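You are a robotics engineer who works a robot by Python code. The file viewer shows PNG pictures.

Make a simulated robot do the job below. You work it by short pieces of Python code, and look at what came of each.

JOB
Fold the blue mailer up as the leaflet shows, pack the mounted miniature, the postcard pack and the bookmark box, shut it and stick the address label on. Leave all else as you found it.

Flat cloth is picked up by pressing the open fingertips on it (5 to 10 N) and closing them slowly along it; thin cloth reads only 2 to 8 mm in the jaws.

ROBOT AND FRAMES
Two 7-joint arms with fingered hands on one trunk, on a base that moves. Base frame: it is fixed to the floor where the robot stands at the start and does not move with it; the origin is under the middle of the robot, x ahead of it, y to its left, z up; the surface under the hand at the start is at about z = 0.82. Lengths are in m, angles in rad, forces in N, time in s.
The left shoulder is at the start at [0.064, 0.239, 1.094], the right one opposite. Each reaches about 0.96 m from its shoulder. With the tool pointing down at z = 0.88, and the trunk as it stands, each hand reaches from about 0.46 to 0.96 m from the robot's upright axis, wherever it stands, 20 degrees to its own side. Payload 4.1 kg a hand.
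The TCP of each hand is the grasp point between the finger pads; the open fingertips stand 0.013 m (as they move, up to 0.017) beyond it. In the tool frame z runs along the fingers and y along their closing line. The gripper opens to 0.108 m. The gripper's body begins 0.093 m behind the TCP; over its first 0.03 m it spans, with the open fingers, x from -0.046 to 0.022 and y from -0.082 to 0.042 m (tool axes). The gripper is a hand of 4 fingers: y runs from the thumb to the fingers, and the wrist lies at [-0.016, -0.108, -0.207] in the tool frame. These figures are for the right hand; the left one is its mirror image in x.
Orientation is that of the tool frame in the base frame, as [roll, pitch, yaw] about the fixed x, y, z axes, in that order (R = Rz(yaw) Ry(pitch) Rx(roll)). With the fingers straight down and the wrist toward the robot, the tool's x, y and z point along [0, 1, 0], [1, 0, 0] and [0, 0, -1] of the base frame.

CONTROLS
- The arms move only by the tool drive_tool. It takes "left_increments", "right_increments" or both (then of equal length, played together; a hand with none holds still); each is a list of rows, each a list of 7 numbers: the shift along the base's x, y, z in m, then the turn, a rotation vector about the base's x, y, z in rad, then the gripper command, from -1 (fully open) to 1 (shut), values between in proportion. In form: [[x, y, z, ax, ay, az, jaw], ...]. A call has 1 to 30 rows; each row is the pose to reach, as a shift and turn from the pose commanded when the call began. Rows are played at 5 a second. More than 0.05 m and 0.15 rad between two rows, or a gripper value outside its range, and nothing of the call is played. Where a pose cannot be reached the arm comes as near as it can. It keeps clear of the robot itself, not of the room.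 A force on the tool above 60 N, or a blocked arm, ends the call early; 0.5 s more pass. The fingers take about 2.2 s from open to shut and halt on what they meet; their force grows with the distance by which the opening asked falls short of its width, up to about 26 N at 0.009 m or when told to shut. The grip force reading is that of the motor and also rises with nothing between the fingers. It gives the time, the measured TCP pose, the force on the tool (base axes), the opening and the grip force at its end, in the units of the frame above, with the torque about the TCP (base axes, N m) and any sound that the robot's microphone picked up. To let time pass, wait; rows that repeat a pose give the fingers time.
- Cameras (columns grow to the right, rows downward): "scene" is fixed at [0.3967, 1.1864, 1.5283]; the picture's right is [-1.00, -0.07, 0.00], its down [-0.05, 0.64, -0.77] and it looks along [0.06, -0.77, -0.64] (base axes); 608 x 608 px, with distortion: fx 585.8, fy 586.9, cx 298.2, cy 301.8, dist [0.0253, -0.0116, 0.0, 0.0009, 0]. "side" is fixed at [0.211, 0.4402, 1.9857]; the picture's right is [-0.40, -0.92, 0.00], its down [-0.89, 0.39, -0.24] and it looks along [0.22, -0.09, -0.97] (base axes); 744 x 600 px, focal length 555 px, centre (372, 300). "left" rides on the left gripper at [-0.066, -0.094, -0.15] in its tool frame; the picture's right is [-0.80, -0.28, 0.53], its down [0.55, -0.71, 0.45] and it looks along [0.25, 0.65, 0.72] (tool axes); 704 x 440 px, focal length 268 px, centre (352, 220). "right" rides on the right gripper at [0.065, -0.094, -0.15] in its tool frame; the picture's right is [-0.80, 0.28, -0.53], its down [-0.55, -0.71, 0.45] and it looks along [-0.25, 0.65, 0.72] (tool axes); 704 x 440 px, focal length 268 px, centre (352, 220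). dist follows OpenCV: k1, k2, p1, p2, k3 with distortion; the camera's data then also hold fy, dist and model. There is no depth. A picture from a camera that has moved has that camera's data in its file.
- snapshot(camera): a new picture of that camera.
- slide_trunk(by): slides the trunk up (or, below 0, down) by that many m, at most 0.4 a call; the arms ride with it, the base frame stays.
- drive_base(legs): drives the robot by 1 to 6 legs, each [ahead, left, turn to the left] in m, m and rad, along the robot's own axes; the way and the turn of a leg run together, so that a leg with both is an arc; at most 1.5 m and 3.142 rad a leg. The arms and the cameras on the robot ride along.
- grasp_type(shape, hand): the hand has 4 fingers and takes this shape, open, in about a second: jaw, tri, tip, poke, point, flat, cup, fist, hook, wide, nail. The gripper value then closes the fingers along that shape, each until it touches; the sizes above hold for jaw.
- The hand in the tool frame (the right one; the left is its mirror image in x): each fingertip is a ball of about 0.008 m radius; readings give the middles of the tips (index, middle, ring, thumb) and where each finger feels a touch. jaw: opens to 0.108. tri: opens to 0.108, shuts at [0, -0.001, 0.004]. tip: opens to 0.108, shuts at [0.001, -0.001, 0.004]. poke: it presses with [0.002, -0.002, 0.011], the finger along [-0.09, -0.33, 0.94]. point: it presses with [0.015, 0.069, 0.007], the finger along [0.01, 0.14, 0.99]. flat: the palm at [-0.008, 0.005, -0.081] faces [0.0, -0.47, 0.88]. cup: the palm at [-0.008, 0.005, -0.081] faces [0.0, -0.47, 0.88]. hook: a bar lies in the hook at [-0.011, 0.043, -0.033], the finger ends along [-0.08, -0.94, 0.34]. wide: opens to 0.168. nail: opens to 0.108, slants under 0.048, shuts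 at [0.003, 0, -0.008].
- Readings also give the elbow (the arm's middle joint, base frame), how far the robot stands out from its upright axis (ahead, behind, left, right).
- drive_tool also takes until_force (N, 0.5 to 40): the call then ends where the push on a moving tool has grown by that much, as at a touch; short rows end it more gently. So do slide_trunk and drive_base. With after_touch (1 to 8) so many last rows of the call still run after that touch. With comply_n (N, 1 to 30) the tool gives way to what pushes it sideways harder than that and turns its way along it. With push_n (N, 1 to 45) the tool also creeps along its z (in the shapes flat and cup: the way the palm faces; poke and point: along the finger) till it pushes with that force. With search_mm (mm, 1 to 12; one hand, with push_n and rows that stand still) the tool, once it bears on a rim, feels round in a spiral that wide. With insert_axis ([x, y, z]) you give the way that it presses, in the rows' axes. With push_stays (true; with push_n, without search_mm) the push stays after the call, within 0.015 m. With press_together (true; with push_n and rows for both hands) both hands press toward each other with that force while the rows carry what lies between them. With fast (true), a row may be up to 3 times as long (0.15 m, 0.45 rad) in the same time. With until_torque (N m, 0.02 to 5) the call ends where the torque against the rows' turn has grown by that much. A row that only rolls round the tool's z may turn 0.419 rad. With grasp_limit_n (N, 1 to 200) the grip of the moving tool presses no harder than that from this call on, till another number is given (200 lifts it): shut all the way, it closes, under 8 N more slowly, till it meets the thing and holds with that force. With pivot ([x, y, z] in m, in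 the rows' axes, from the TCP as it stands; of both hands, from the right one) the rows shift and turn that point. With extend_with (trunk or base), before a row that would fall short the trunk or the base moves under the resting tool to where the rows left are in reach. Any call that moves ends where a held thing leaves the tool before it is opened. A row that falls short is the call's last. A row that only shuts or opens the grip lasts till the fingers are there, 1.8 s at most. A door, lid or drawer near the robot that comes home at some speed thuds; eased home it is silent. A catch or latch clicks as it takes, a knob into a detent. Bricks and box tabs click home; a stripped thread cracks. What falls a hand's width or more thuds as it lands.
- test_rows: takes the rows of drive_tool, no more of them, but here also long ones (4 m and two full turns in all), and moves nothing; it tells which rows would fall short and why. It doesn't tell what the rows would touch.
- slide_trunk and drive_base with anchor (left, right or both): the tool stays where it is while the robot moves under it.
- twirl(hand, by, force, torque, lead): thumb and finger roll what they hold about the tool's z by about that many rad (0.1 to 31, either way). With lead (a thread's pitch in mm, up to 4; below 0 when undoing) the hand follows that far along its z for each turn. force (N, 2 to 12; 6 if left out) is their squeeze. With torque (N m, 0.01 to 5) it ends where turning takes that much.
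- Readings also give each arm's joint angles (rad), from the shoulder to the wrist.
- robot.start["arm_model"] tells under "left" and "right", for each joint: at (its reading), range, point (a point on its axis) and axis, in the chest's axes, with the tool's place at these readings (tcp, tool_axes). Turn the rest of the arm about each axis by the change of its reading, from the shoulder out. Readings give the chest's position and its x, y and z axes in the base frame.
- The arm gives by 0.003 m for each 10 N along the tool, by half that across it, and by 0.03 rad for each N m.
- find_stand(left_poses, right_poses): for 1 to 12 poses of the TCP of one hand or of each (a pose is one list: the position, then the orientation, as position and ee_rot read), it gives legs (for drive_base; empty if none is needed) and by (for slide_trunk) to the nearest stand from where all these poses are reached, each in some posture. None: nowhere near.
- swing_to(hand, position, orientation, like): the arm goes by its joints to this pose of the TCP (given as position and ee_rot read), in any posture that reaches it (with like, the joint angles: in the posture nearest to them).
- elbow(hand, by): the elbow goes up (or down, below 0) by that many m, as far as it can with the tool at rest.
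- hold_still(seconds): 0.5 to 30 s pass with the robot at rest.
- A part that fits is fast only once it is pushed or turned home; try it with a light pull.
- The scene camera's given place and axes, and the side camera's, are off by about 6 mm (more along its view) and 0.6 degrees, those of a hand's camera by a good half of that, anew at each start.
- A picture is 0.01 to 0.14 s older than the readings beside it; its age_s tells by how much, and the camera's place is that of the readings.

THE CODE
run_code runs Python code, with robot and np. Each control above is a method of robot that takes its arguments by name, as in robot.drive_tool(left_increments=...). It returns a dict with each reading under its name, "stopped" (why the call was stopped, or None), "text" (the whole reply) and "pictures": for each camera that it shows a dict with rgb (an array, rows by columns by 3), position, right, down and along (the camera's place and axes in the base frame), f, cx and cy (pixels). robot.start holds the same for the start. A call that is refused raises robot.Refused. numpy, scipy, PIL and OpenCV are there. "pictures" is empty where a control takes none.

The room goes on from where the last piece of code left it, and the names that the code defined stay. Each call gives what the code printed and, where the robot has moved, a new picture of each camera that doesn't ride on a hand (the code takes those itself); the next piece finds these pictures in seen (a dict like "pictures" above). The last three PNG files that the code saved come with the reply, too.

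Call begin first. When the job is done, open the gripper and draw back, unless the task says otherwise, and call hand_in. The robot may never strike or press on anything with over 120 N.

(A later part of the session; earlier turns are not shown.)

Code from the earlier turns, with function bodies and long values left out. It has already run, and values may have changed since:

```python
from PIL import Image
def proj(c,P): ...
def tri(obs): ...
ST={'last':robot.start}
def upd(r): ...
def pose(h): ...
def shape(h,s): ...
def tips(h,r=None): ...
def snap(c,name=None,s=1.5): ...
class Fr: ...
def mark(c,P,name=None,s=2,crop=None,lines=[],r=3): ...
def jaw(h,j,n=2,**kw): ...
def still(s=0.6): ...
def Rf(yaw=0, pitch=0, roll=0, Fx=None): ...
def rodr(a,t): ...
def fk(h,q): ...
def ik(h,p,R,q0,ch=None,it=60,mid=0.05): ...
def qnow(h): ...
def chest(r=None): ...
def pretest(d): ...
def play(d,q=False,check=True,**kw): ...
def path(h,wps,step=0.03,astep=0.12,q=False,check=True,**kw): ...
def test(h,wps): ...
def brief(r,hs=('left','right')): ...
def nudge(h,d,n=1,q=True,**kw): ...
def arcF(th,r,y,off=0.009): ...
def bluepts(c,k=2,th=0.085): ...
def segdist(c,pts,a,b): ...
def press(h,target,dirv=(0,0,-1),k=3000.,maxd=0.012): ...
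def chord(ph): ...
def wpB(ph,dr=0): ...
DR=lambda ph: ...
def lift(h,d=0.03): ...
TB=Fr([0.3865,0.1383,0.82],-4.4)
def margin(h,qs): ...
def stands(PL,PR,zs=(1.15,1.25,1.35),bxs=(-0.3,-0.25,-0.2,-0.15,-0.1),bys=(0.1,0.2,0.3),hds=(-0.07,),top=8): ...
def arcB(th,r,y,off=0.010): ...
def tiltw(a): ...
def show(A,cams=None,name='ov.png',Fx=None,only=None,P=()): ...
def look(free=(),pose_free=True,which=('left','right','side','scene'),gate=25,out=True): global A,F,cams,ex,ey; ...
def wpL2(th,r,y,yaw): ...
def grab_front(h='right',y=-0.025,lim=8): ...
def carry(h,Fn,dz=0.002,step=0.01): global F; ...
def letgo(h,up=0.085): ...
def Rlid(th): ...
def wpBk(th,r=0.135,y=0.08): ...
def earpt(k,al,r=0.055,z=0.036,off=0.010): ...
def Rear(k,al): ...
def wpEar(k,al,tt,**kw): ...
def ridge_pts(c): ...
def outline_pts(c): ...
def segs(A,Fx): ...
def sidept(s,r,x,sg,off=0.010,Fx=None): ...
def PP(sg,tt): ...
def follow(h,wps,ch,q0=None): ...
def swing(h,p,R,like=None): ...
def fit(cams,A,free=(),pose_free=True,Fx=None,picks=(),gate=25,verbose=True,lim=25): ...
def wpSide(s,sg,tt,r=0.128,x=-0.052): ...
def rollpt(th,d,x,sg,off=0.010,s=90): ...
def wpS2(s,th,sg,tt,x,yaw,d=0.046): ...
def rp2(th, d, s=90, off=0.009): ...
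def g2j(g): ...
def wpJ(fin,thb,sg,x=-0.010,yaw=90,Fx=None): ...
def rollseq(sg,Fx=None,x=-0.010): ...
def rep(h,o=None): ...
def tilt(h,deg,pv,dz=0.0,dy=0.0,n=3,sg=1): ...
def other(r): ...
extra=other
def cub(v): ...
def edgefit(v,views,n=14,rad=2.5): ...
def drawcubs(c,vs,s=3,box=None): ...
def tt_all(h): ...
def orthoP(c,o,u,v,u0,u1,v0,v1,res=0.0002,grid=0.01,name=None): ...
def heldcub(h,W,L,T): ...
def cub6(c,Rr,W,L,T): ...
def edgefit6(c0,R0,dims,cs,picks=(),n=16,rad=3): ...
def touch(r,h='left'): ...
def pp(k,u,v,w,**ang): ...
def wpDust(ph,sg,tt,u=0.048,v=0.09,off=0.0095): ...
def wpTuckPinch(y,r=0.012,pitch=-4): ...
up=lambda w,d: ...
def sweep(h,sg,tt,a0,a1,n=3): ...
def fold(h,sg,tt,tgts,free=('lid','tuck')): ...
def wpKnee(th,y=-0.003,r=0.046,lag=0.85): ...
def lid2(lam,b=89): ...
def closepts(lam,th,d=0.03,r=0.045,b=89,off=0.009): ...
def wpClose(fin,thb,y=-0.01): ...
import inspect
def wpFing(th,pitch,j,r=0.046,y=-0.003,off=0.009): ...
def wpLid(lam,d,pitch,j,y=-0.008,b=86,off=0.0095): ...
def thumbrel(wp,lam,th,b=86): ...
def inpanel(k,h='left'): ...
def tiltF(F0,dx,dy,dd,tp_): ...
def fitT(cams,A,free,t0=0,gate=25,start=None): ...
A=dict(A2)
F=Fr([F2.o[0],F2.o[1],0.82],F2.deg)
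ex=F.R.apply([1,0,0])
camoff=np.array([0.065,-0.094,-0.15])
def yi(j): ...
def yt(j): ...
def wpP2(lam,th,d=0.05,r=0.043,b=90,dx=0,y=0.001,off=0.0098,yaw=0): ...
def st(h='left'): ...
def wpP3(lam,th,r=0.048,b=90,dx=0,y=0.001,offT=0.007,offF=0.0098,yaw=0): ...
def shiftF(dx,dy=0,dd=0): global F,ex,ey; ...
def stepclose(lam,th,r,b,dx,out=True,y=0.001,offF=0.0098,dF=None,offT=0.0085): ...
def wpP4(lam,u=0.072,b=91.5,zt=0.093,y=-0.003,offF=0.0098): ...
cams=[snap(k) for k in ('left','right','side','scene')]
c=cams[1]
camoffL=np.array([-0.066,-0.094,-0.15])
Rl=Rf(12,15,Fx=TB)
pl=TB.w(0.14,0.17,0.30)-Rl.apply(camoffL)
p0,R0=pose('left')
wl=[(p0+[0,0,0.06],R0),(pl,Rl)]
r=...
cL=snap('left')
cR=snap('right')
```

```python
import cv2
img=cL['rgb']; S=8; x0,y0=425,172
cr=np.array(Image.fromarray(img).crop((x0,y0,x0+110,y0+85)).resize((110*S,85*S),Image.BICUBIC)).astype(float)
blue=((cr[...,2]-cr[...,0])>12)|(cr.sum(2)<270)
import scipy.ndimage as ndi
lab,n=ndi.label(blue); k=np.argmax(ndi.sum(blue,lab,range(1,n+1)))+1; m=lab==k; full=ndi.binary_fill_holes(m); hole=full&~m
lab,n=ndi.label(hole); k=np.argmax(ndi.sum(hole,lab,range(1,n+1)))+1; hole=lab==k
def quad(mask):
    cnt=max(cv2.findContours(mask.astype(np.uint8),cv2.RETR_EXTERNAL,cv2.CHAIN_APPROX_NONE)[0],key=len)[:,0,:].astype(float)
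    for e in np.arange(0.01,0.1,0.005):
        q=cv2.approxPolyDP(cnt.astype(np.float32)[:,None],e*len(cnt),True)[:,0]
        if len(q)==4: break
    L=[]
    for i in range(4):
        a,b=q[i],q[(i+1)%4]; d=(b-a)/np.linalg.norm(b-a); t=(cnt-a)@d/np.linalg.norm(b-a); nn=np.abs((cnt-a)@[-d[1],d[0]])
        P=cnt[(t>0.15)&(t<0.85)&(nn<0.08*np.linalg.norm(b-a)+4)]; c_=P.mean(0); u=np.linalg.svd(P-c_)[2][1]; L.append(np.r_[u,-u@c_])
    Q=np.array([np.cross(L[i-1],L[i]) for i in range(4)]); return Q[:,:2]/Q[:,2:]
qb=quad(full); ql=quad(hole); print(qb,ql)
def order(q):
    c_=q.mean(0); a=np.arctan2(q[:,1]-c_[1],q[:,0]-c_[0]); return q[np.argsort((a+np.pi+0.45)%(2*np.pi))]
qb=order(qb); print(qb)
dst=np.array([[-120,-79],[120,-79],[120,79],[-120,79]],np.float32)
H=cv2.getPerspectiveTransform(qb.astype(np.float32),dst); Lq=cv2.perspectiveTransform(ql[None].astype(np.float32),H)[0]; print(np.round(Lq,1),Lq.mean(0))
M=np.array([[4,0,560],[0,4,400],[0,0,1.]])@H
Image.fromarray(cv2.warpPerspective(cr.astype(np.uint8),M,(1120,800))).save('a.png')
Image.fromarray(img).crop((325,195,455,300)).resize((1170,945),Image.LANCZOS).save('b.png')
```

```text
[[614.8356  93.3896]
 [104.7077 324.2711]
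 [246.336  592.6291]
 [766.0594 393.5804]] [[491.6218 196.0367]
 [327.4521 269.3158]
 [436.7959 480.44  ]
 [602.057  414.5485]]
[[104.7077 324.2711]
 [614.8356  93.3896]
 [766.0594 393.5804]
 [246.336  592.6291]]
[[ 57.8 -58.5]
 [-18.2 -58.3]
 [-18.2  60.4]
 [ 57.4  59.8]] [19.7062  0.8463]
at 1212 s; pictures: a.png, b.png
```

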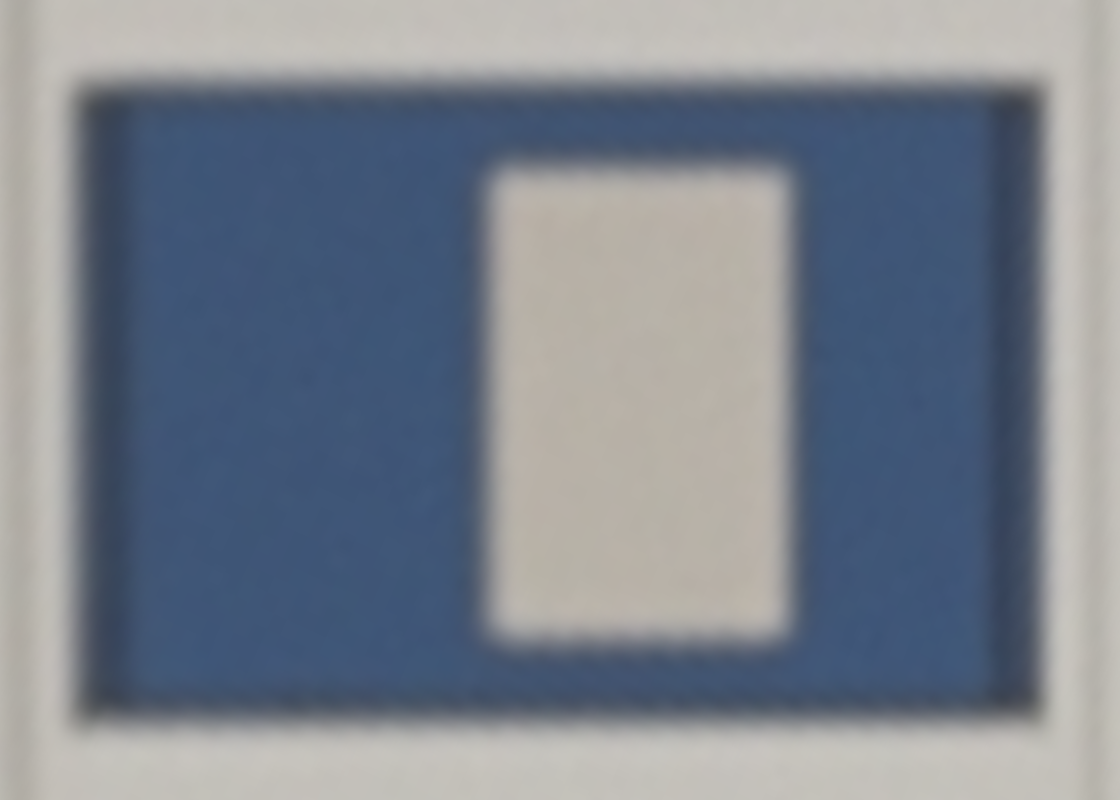

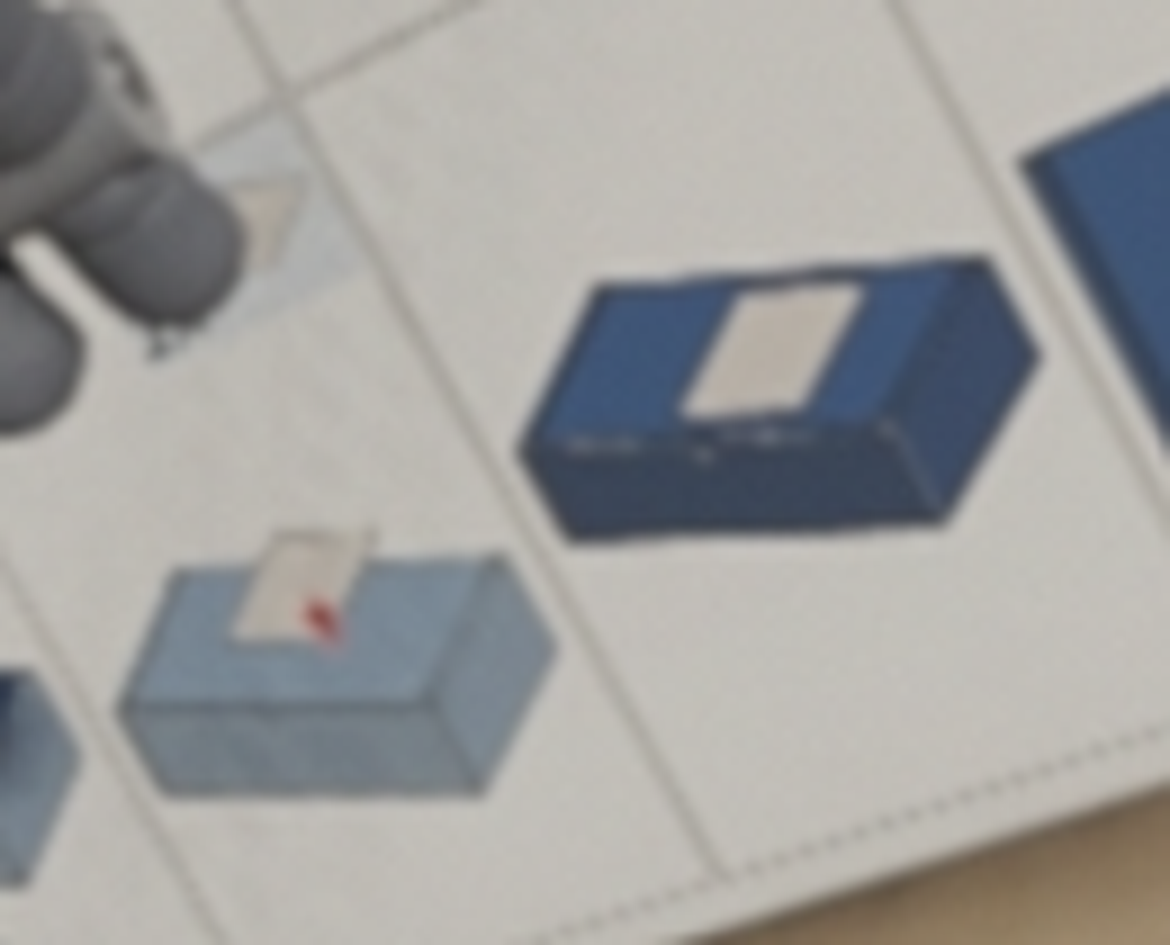

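```python
p0,R0=pose('left'); r=path('left',[(TB.w(0.12,0.36,0.24),Rf(0,10,Fx=TB))],step=0.03,q=True); extra(r)
VL=[cR]
views=[(Rf(15,5,Fx=TB),TB.w(0.10,-0.27,0.29)),(Rf(-15,25,Fx=TB),TB.w(0.06,-0.14,0.20))]
for i,(Rr,pc) in enumerate(views):
    pr=pc-Rr.apply(camoff); print('tcp',np.round(TB.l(pr),3),'tip',np.round(TB.l(pr+Rr.apply([0.015,0.068,0])),3))
    if test('right',[(pr,Rr)]):
        r=path('right',[(pr,Rr)],step=0.025,q=True); extra(r); still(0.5)
        c=snap('right'); VL.append(c); Image.fromarray(c['rgb']).resize((1408,880),Image.LANCZOS).save('ab'[i]+'.png')
```

```text
tcp [ 0.22  -0.305  0.149] tip [ 0.281 -0.273  0.155]
every row is in reach
tcp [ 0.187 -0.241  0.104] tip [ 0.25  -0.243  0.133]
every row is in reach
at 1219 s; pictures: scene, side, a.png, b.png
```

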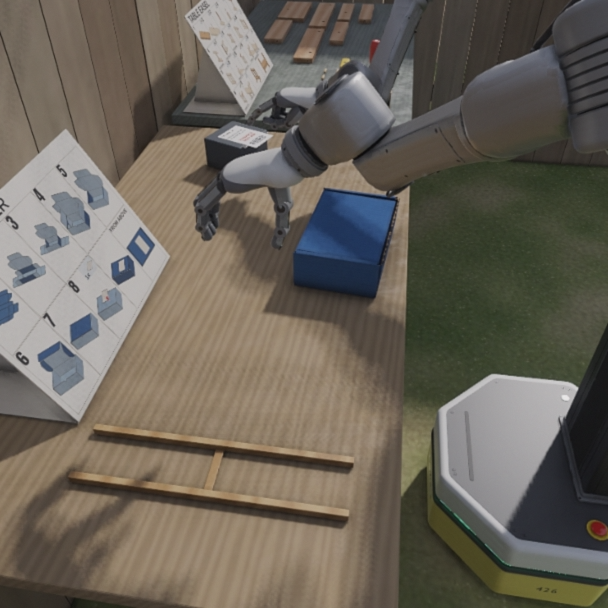

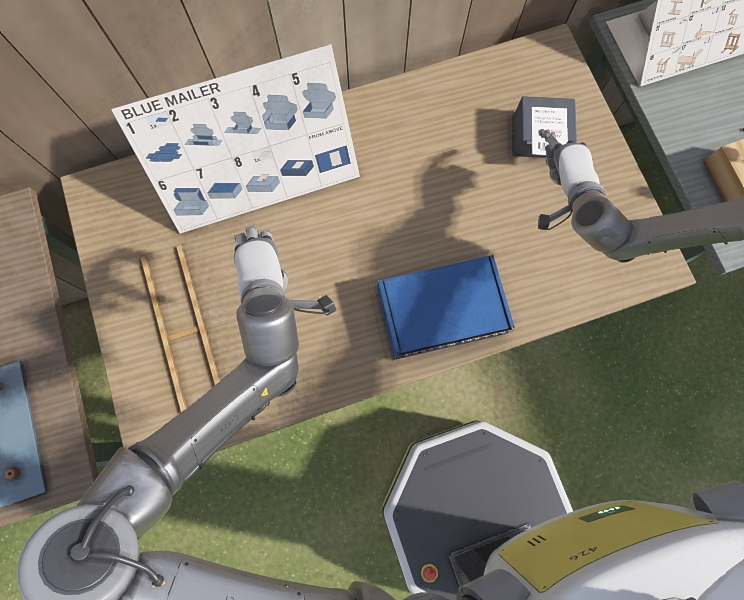

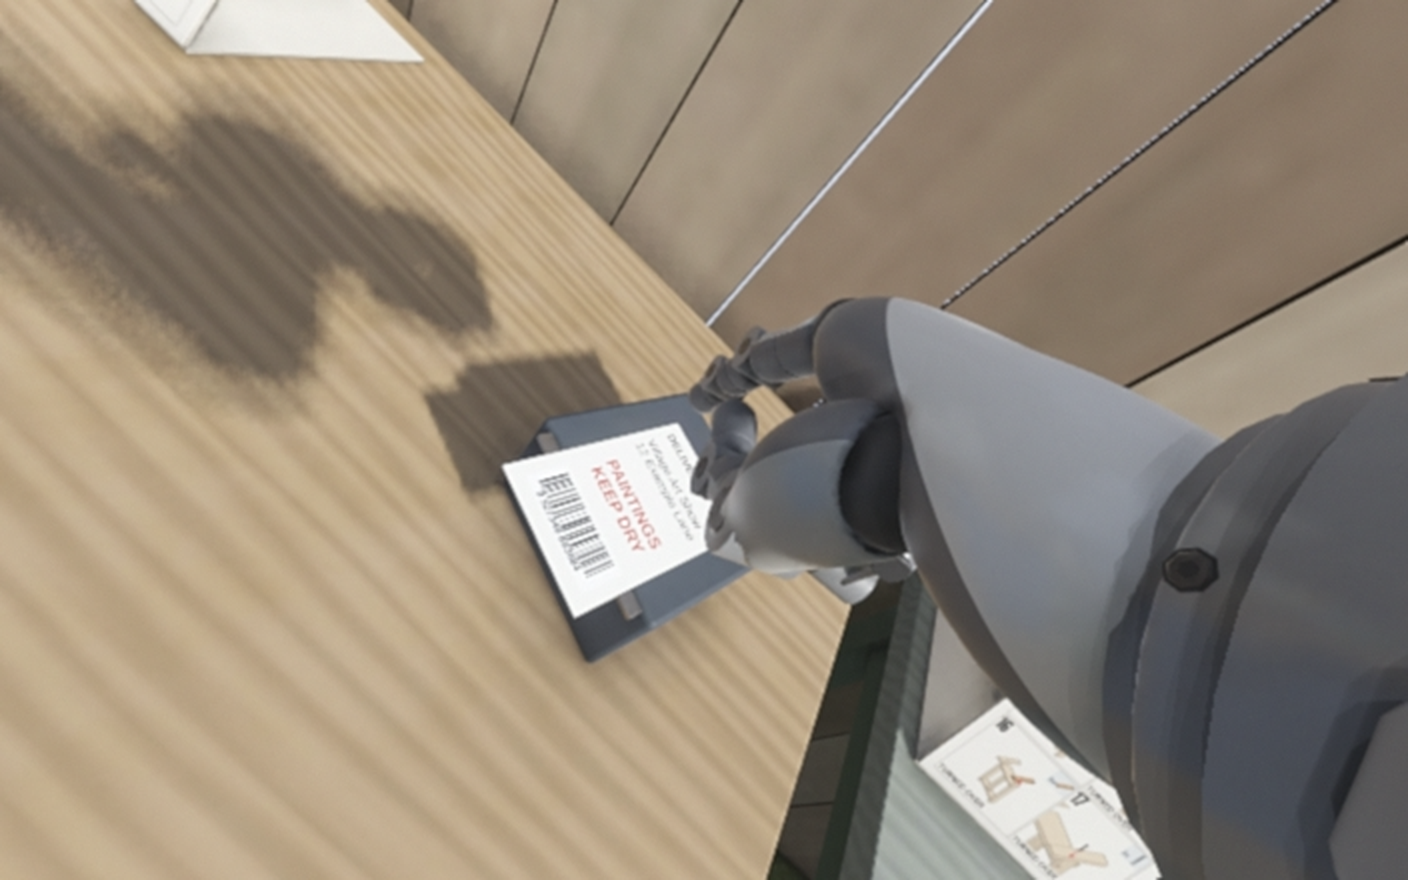

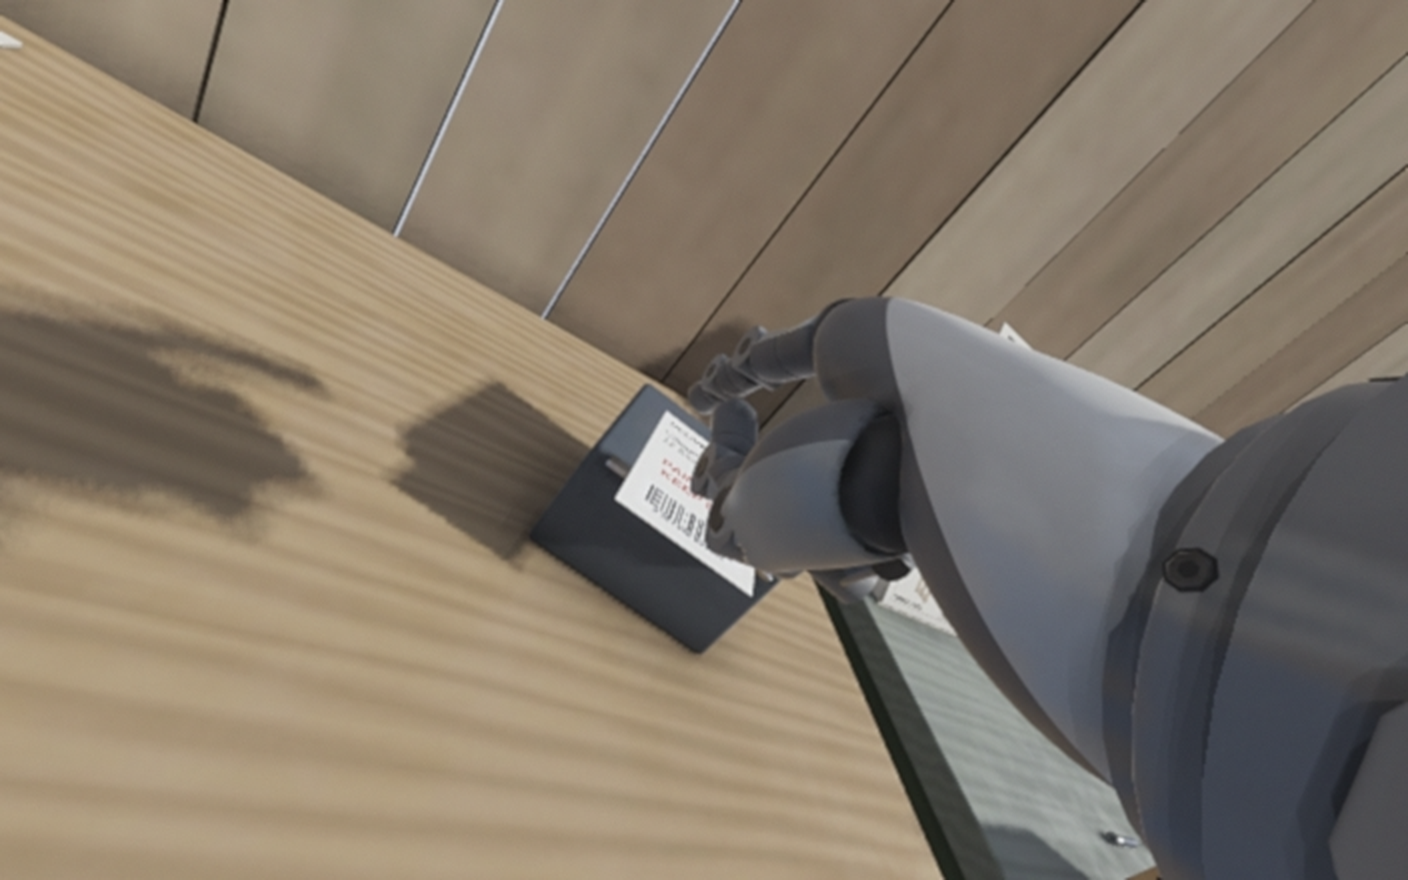

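```python
r=nudge('right',TB.R.apply([-0.04,0.02,0.04]),3); extra(r)
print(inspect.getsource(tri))
def T(*obs):
    out=tri([(c,np.array(p,float)/2-0.25) for c,p in obs]); return out
c0,c1,c2=VL
pts={'FL':[(c0,(744,654)),(c1,(502,465)),(c2,(613,498))],'FR':[(c0,(777,793)),(c1,(575,617)),(c2,(753,597))],
'BL':[(c0,(858,663)),(c1,(678,423)),(c2,(667,411))],
'dFLtop':[(c0,(772,631)),(c1,(546,418)),(c2,(603,443))],'dFRbot':[(c0,(750,857)),(c1,(590,662)),(c2,(700,654))],'dFRtop':[(c0,(825,841)),(c1,(636,640))],'dBLtop':[(c0,(865,641)),(c2,(647,384))],'dFLbot':[(c0,(712,670)),(c2,(529,540))]}
PT3={}
for k,o in pts.items():
    out=T(*o); p=out[0] if isinstance(out,tuple) else out; PT3[k]=p; print(k,np.round(p,4),'TB',np.round(TB.l(p),4),[np.round(proj(c,p)[0]*2+0.5-np.array(q),1).tolist() for c,q in o])
```

```text
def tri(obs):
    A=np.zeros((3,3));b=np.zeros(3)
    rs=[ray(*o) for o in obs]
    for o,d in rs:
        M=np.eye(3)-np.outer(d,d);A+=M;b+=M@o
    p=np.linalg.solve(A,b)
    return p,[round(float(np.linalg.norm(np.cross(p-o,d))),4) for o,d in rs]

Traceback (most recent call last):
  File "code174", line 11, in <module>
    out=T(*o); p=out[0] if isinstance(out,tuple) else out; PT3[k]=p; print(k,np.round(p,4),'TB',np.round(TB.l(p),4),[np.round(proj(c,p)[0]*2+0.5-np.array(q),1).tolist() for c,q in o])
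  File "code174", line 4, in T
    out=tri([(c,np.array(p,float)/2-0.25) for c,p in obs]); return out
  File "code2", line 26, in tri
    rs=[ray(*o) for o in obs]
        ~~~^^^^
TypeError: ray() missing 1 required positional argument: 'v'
at 1221 s; pictures: scene, side
```

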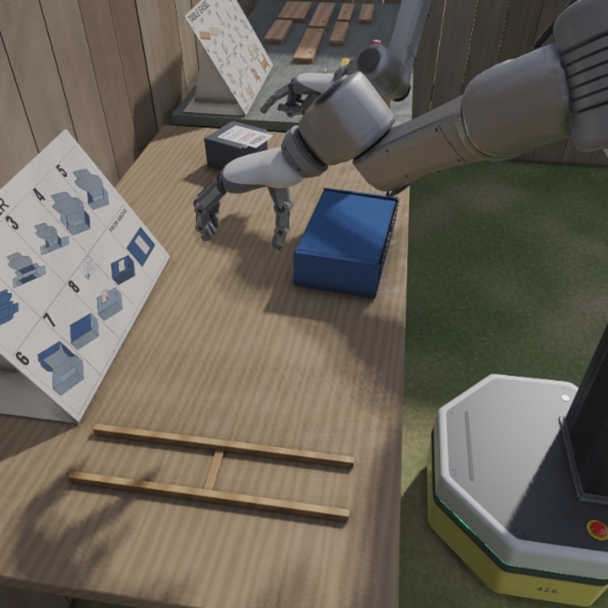

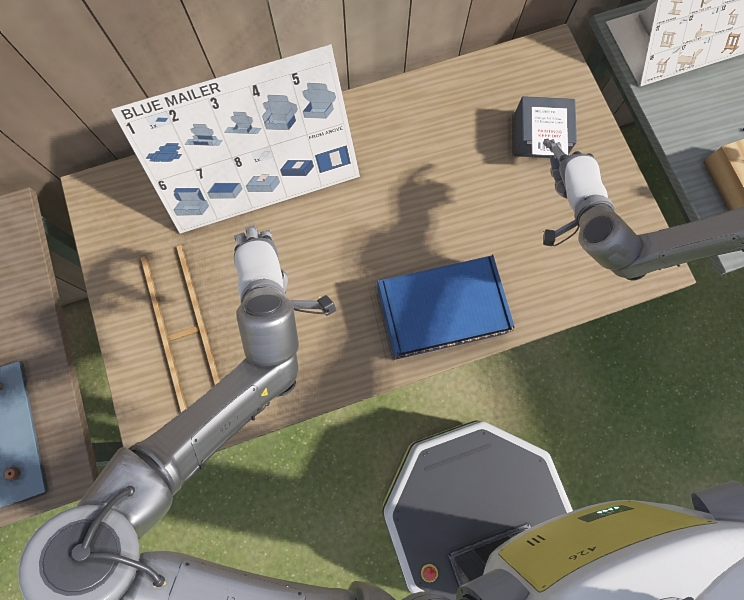

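```python
def T(*obs): return tri([(c,p[0]/2-0.25,p[1]/2-0.25) for c,p in obs])
for k,o in pts.items():
    p,e=T(*o); PT3[k]=p; print(k,np.round(p,4),'TB',np.round(TB.l(p),4),e)
d=PT3['FL']-PT3['FR']; print('width',np.linalg.norm(d),'len',np.linalg.norm(PT3['BL']-PT3['FL']),'heading',np.degrees(np.arctan2(d[1],d[0]))-90, np.degrees(np.arctan2(*(PT3['BL']-PT3['FL'])[1::-1])))
c=snap('scene'); Image.fromarray(c['rgb']).crop((195,110,285,185)).resize((1080,900),Image.LANCZOS).save('a.png')
Image.fromarray(c0['rgb']).crop((340,300,480,440)).resize((980,980),Image.LANCZOS).save('b.png')
```

```text
FL [ 0.6061 -0.1104  0.8937] TB [ 0.238  -0.2311  0.0737] [0.0007, 0.0005, 0.0005]
FR [ 0.5704 -0.1791  0.895 ] TB [ 0.2077 -0.3023  0.075 ] [0.0009, 0.0009, 0.0008]
BL [ 0.7073 -0.1624  0.8956] TB [ 0.3429 -0.2752  0.0756] [0.0012, 0.0007, 0.0008]
dFLtop [ 0.6421 -0.1082  0.8954] TB [ 0.2737 -0.2262  0.0754] [0.0007, 0.0008, 0.0005]
dFRbot [ 0.5931 -0.2129  0.8207] TB [ 0.2329 -0.3343  0.0007] [0.0008, 0.0005, 0.0007]
dFRtop [ 0.5773 -0.208   0.9012] TB [ 0.2168 -0.3306  0.0812] [0.0016, 0.0016]
dBLtop [ 0.7368 -0.1545  0.8933] TB [ 0.3718 -0.265   0.0733] [0.001, 0.001]
dFLbot [ 0.6417 -0.1075  0.8231] TB [ 0.2733 -0.2255  0.0031] [0.0012, 0.0012]
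width 0.07736170282961329 len 0.11383953098212567 heading -27.418436624155916 -27.167196166468315
at 1221 s; pictures: a.png, b.png
```

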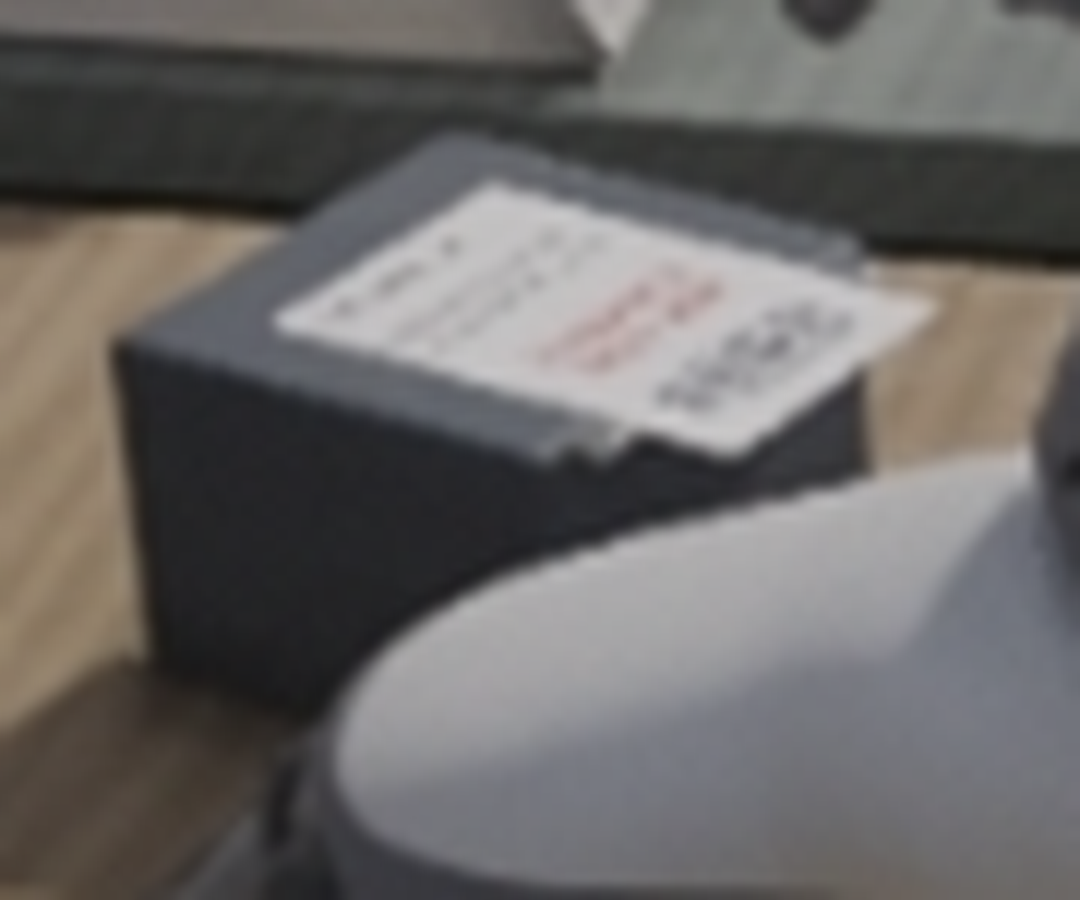

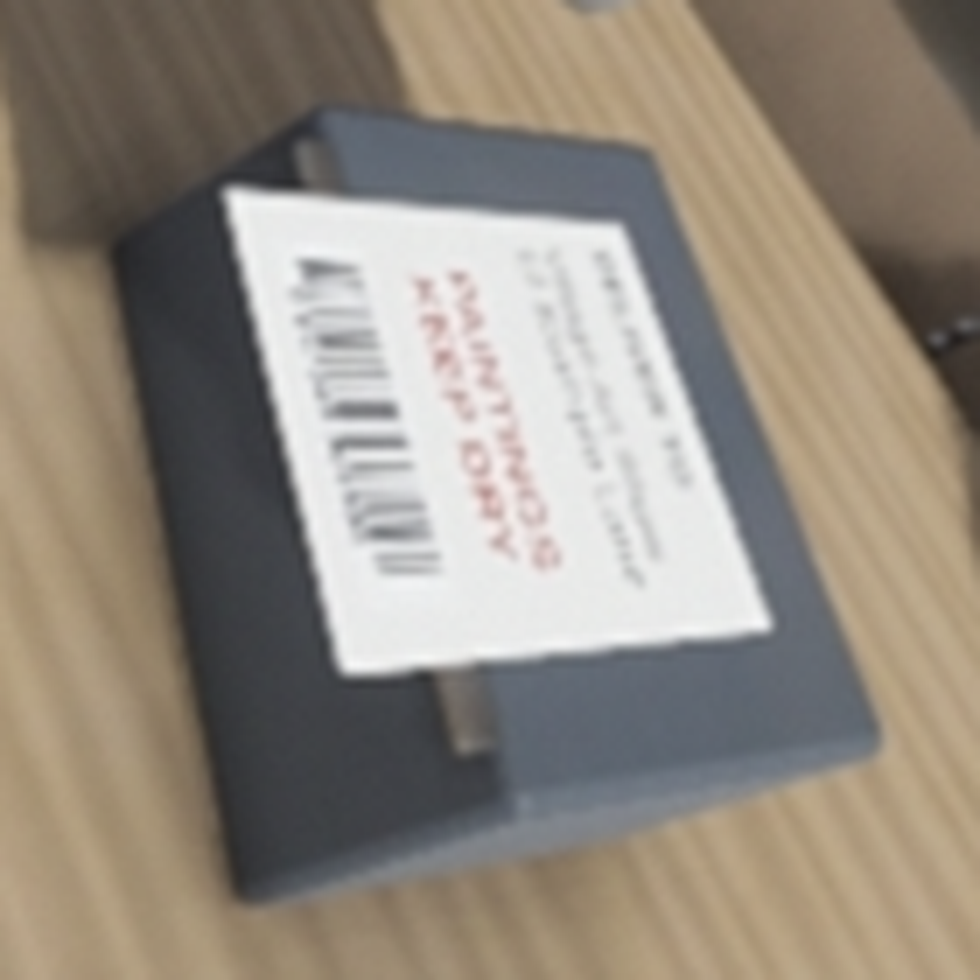

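```python
mid=(PT3['FL']+PT3['FR'])/2; LB=Fr([mid[0],mid[1],0.8948],-27.3)
print({k:np.round(LB.l(v),4).tolist() for k,v in PT3.items()})
def jp(h):
    c,CA=chest(); pf,Rf_,P,Ax=fk(h,qnow(h)); return c+P@CA.T, Ax@CA.T
P,Ax=jp('left'); print(np.round(P,3)); print(np.round(Ax,2))
cs=snap('scene'); cd=snap('side')
Image.fromarray(mark(cs,list(P[3:]),s=3,crop=(170,30,540,270))).save('a.png')
Image.fromarray(mark(cd,list(P[3:]),s=3,crop=(100,200,400,500))).save('b.png')
def wpLab(pitch,x=0.0155,y=0,z=0.0007,Fx=None):
    Fx=Fx or LB; R=Rf(0,pitch,Fx=Fx); return (Fx.w(x,y,z)-R.apply([0,0,0.004]),R)
for pit in (50,55,60):
    p,R=wpLab(pit); q,e,Pj=ik('right',p,R,qnow('right')); print(pit,'err %.4f'%e,np.round(q,2),'pts',np.round(Pj[3:],3).tolist())
    test('right',[wpLab(30,-0.08,0,0.06),wpLab(pit,-0.05),wpLab(pit)])
```

```text
{'FL': [0.0001, 0.0387, -0.0011], 'FR': [-0.0001, -0.0387, 0.0002], 'BL': [0.1139, 0.0389, 0.0008], 'dFLtop': [0.0311, 0.0571, 0.0006], 'dFRbot': [0.0356, -0.0583, -0.0741], 'dFRtop': [0.0193, -0.0612, 0.0064], 'dBLtop': [0.1365, 0.0595, -0.0015], 'dFLbot': [0.0304, 0.0576, -0.0717]}
[[-0.067  0.403  1.277]
 [-0.04   0.468  1.299]
 [ 0.023  0.558  1.331]
 [ 0.197  0.756  1.391]
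 [ 0.263  0.693  1.33 ]
 [ 0.388  0.513  1.248]
 [ 0.428  0.51   1.21 ]]
[[-0.07 -0.95 -0.3 ]
 [-0.07 -0.29  0.95]
 [-0.56 -0.78 -0.28]
 [-0.29  0.5  -0.82]
 [-0.36  0.73  0.57]
 [-0.66  0.23 -0.72]
 [-0.73  0.05  0.69]]
50 err 0.0000 [ 0.89  0.83 -1.62  1.34 -0.49 -1.28  2.31] pts [[0.17, -0.242, 1.125], [0.244, -0.214, 1.048], [0.389, -0.06, 0.948], [0.438, -0.085, 0.945]]
every row is in reach
55 err 0.0000 [ 0.87  0.8  -1.62  1.28 -0.58 -1.33  2.35] pts [[0.169, -0.235, 1.112], [0.242, -0.21, 1.034], [0.386, -0.059, 0.928], [0.435, -0.084, 0.93]]
every row is in reach
60 err 0.0000 [ 0.85  0.76 -1.62  1.21 -0.66 -1.37  2.4 ] pts [[0.168, -0.226, 1.099], [0.241, -0.205, 1.019], [0.384, -0.058, 0.907], [0.433, -0.083, 0.914]]
every row is in reach
at 1221 s; pictures: scene, side, a.png, b.png
```

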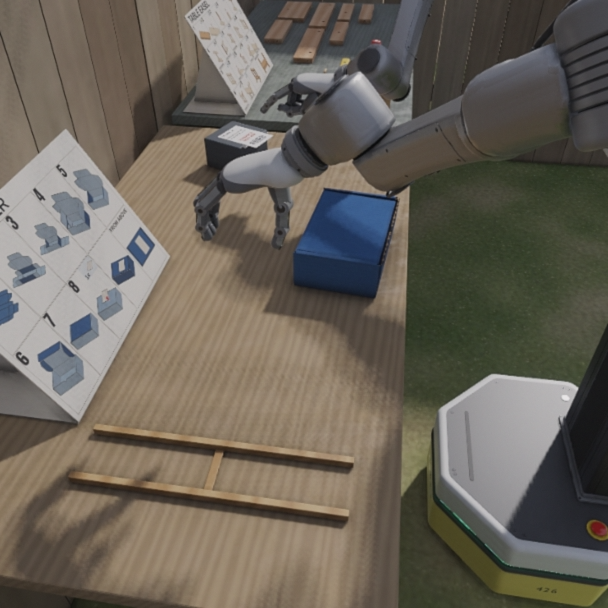

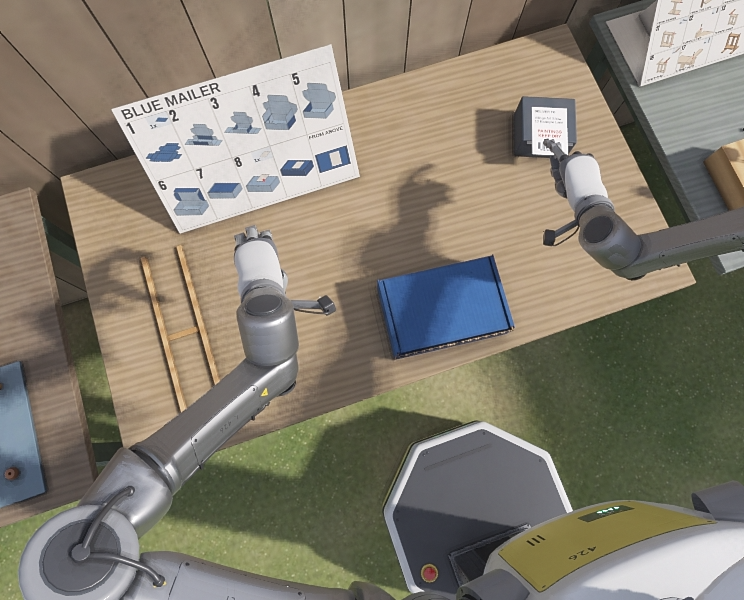

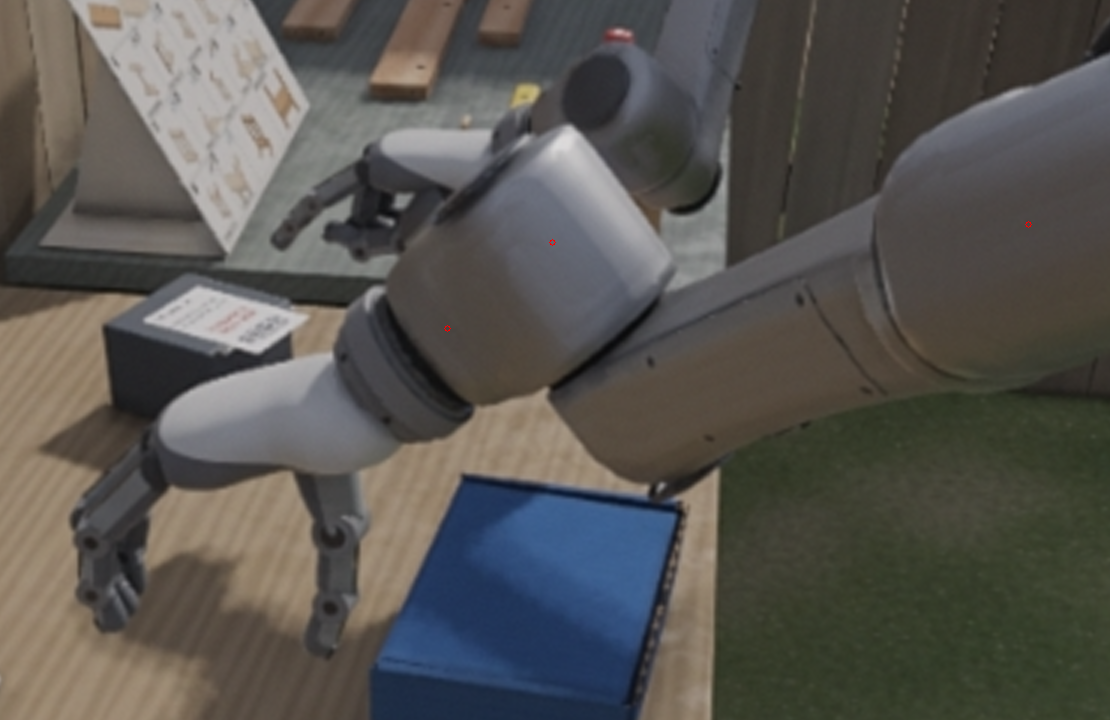

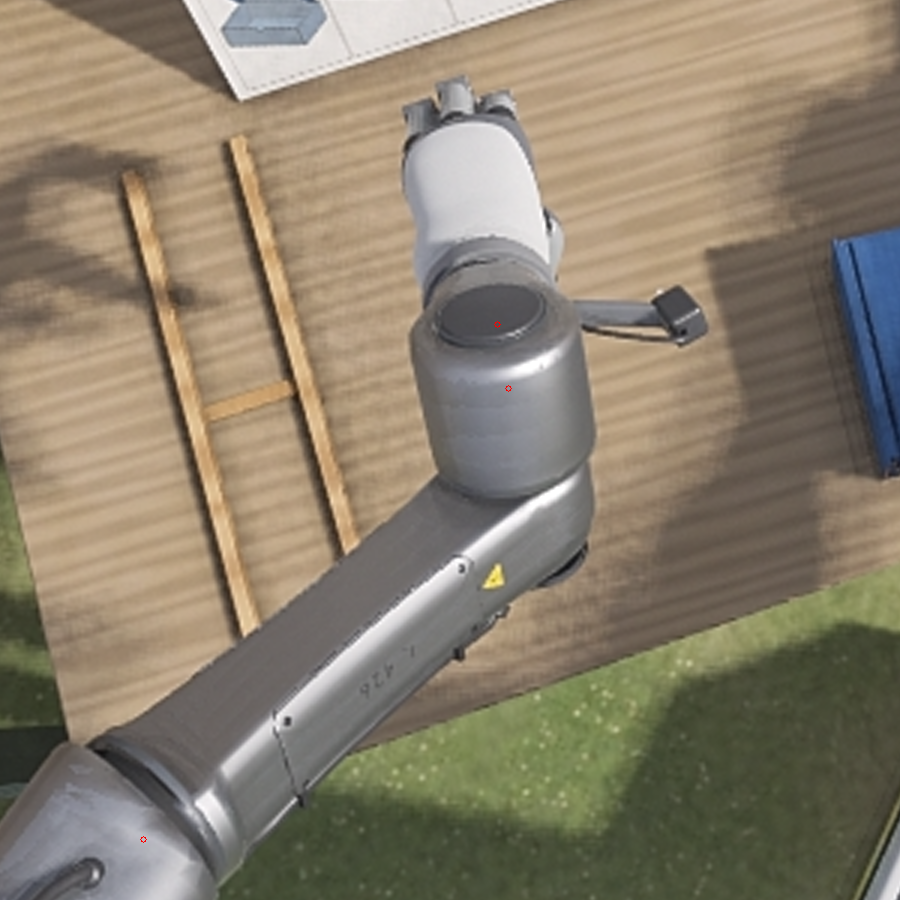

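```python
Pr,Ar=jp('right'); print(np.round(Ar[5],2))
for s in (1,-1): print(s,(proj(cs,Pr[5]+s*0.08*Ar[5])[0]-[170,30])*3)
print('left',(proj(cs,P[5]+0.08*Ax[5])[0]-[170,30])*3,(proj(cd,P[5]+0.08*Ax[5])[0]-[100,200])*3)
def jpq(h,q,ch=None):
    c,CA=ch or chest(); pf,Rf_,P,Ax=fk(h,q); return c+P@CA.T, Ax@CA.T
for pit in (50,55,60):
    p,R=wpLab(pit); q,e,Pj=ik('right',p,R,qnow('right')); Pq,Aq=jpq('right',q); print(pit,np.round(Aq[5],2),np.round(Pq[5],3))
```

```text
[0.55 0.54 0.64]
1 [563.6492  50.0786]
-1 [678.7645 162.8983]
left [676.3546 403.7479] [532.494  524.3099]
50 [0.34 0.58 0.74] [ 0.389 -0.06   0.948]
55 [0.3  0.64 0.71] [ 0.386 -0.059  0.928]
60 [0.27 0.69 0.67] [ 0.384 -0.058  0.907]
at 1221 s; pictures: none, as the robot has not moved
```

```python
def lowpt(h):
    P,Ax=jp(h); a=Ax[5]*(1 if h=='left' else -1); c=P[5]; s=np.sqrt(1-a[2]**2)
    return round(min(c[2]+0.09*a[2]-0.037*s,c[2]+0.04*a[2]-0.042*s,c[2]-0.045*a[2]-0.042*s)-0.82,3)
shape('right','jaw'); r=jaw('right',0.4,2)
r=path('right',[wpLab(35,-0.06,0,0.05),wpLab(45,-0.05,0,0.02)],step=0.02,astep=0.08); extra(r); print(lowpt('right'),r['right_elbow'])
r=upd(robot.elbow(hand='right',by=0.12)); extra(r); print(lowpt('right'),r['right_elbow'],np.round(qnow('right'),2), np.round(jp('right')[1][5],2))
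print(np.round(ST['last']['right_fingertips'],4))
```

```text
right jaw tips [[0.0087, 0.0609, 0.0037], [-0.01, 0.0576, 0.0044], [-0.0273, 0.0504, 0.0016], [-0.0071, -0.0568, 0.0033]] gap 0.1054
t=1225.2 stopped=None
 right pF=[ 0.2182 -0.2868  0.0982] F=[0.7, 0.4, -0.2] T=[0.0, 0.0, 0.0] gap=0.0328 ff=0.1 q=[ 1.2   0.9  -2.08  1.71 -0.22 -1.53  2.49]
0.085 [0.209, -0.2413, 1.2209]
  !! right hand out of reach, approached as far as the arm can: row 1
0.099 [0.2442, -0.2042, 1.2694] [ 1.42  0.81 -2.41  1.75 -0.05 -1.56  2.73] [0.47 0.79 0.4 ]
[[ 0.0095  0.0237  0.0031]
 [-0.0102  0.0237  0.0037]
 [-0.0279  0.0241  0.0001]
 [-0.0025 -0.0239  0.0027]]
at 1226 s; pictures: scene, side
```

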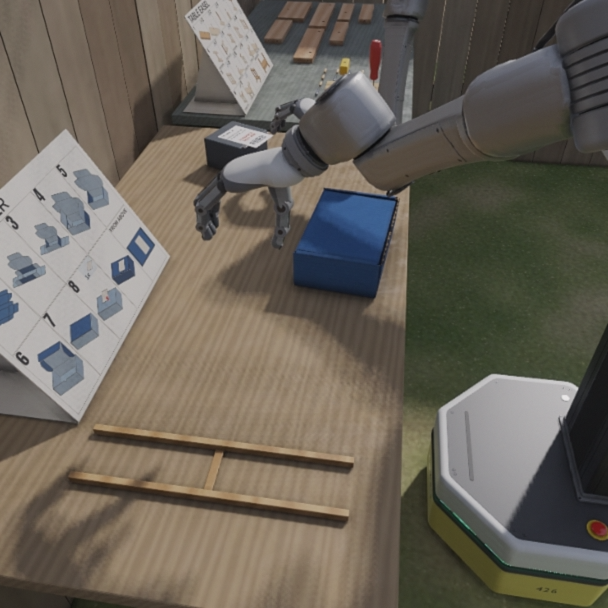

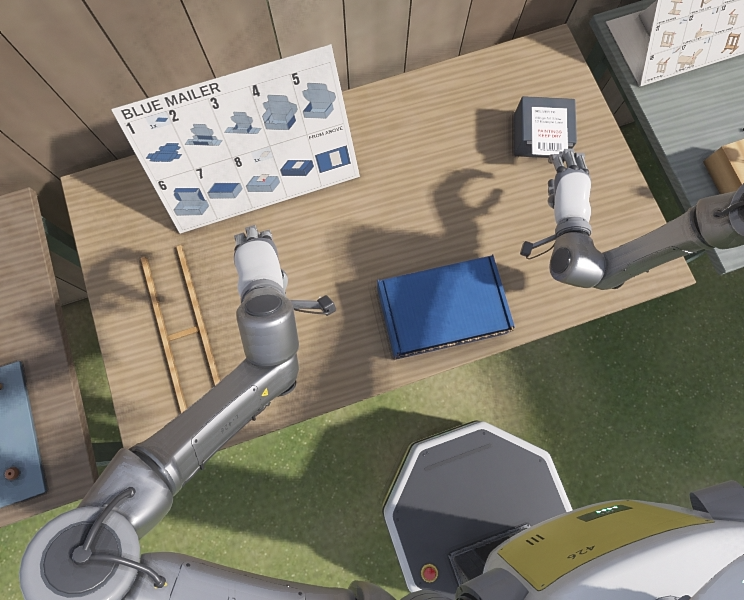

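```python
W=[wpLab(51,-0.04,0,0.01),wpLab(57,-0.03)]
test('right',W+[wpLab(57)])
for w in W:
    r=path('right',[w],step=0.008,astep=0.05,q=True); extra(r); print(lowpt('right'),np.round(r['right_force'],1),np.round(qnow('right'),2))
still(0.5)
c3=snap('right'); LP=np.array([LB.w(0,0.0387,0),LB.w(0,-0.0387,0),LB.w(0.114,-0.0387,0),LB.w(0.114,0.0387,0)])
Image.fromarray(c3['rgb']).resize((1408,880),Image.LANCZOS).save('a.png')
Image.fromarray(mark(c3,list(LP)+list(tips('right')),s=5,crop=(250,110,480,330))).save('b.png')
print([np.round(LB.l(t),4).tolist() for t in tips('right')],LB.l(c3['position']))
```

```text
every row is in reach
0.063 [-0.5 -0.4  0.3] [ 1.31  0.78 -2.33  1.63 -0.14 -1.61  2.71]
0.027 [-0.2  0.5 -0.9] [ 1.21  0.76 -2.26  1.51 -0.26 -1.66  2.68]
[[-0.0192, 0.0086, 0.0215], [-0.0186, -0.0111, 0.0212], [-0.0214, -0.0288, 0.0235], [-0.0451, -0.0035, -0.0184]] [-0.2167  0.0614  0.0079]
at 1229 s; pictures: scene, side, a.png, b.png
```

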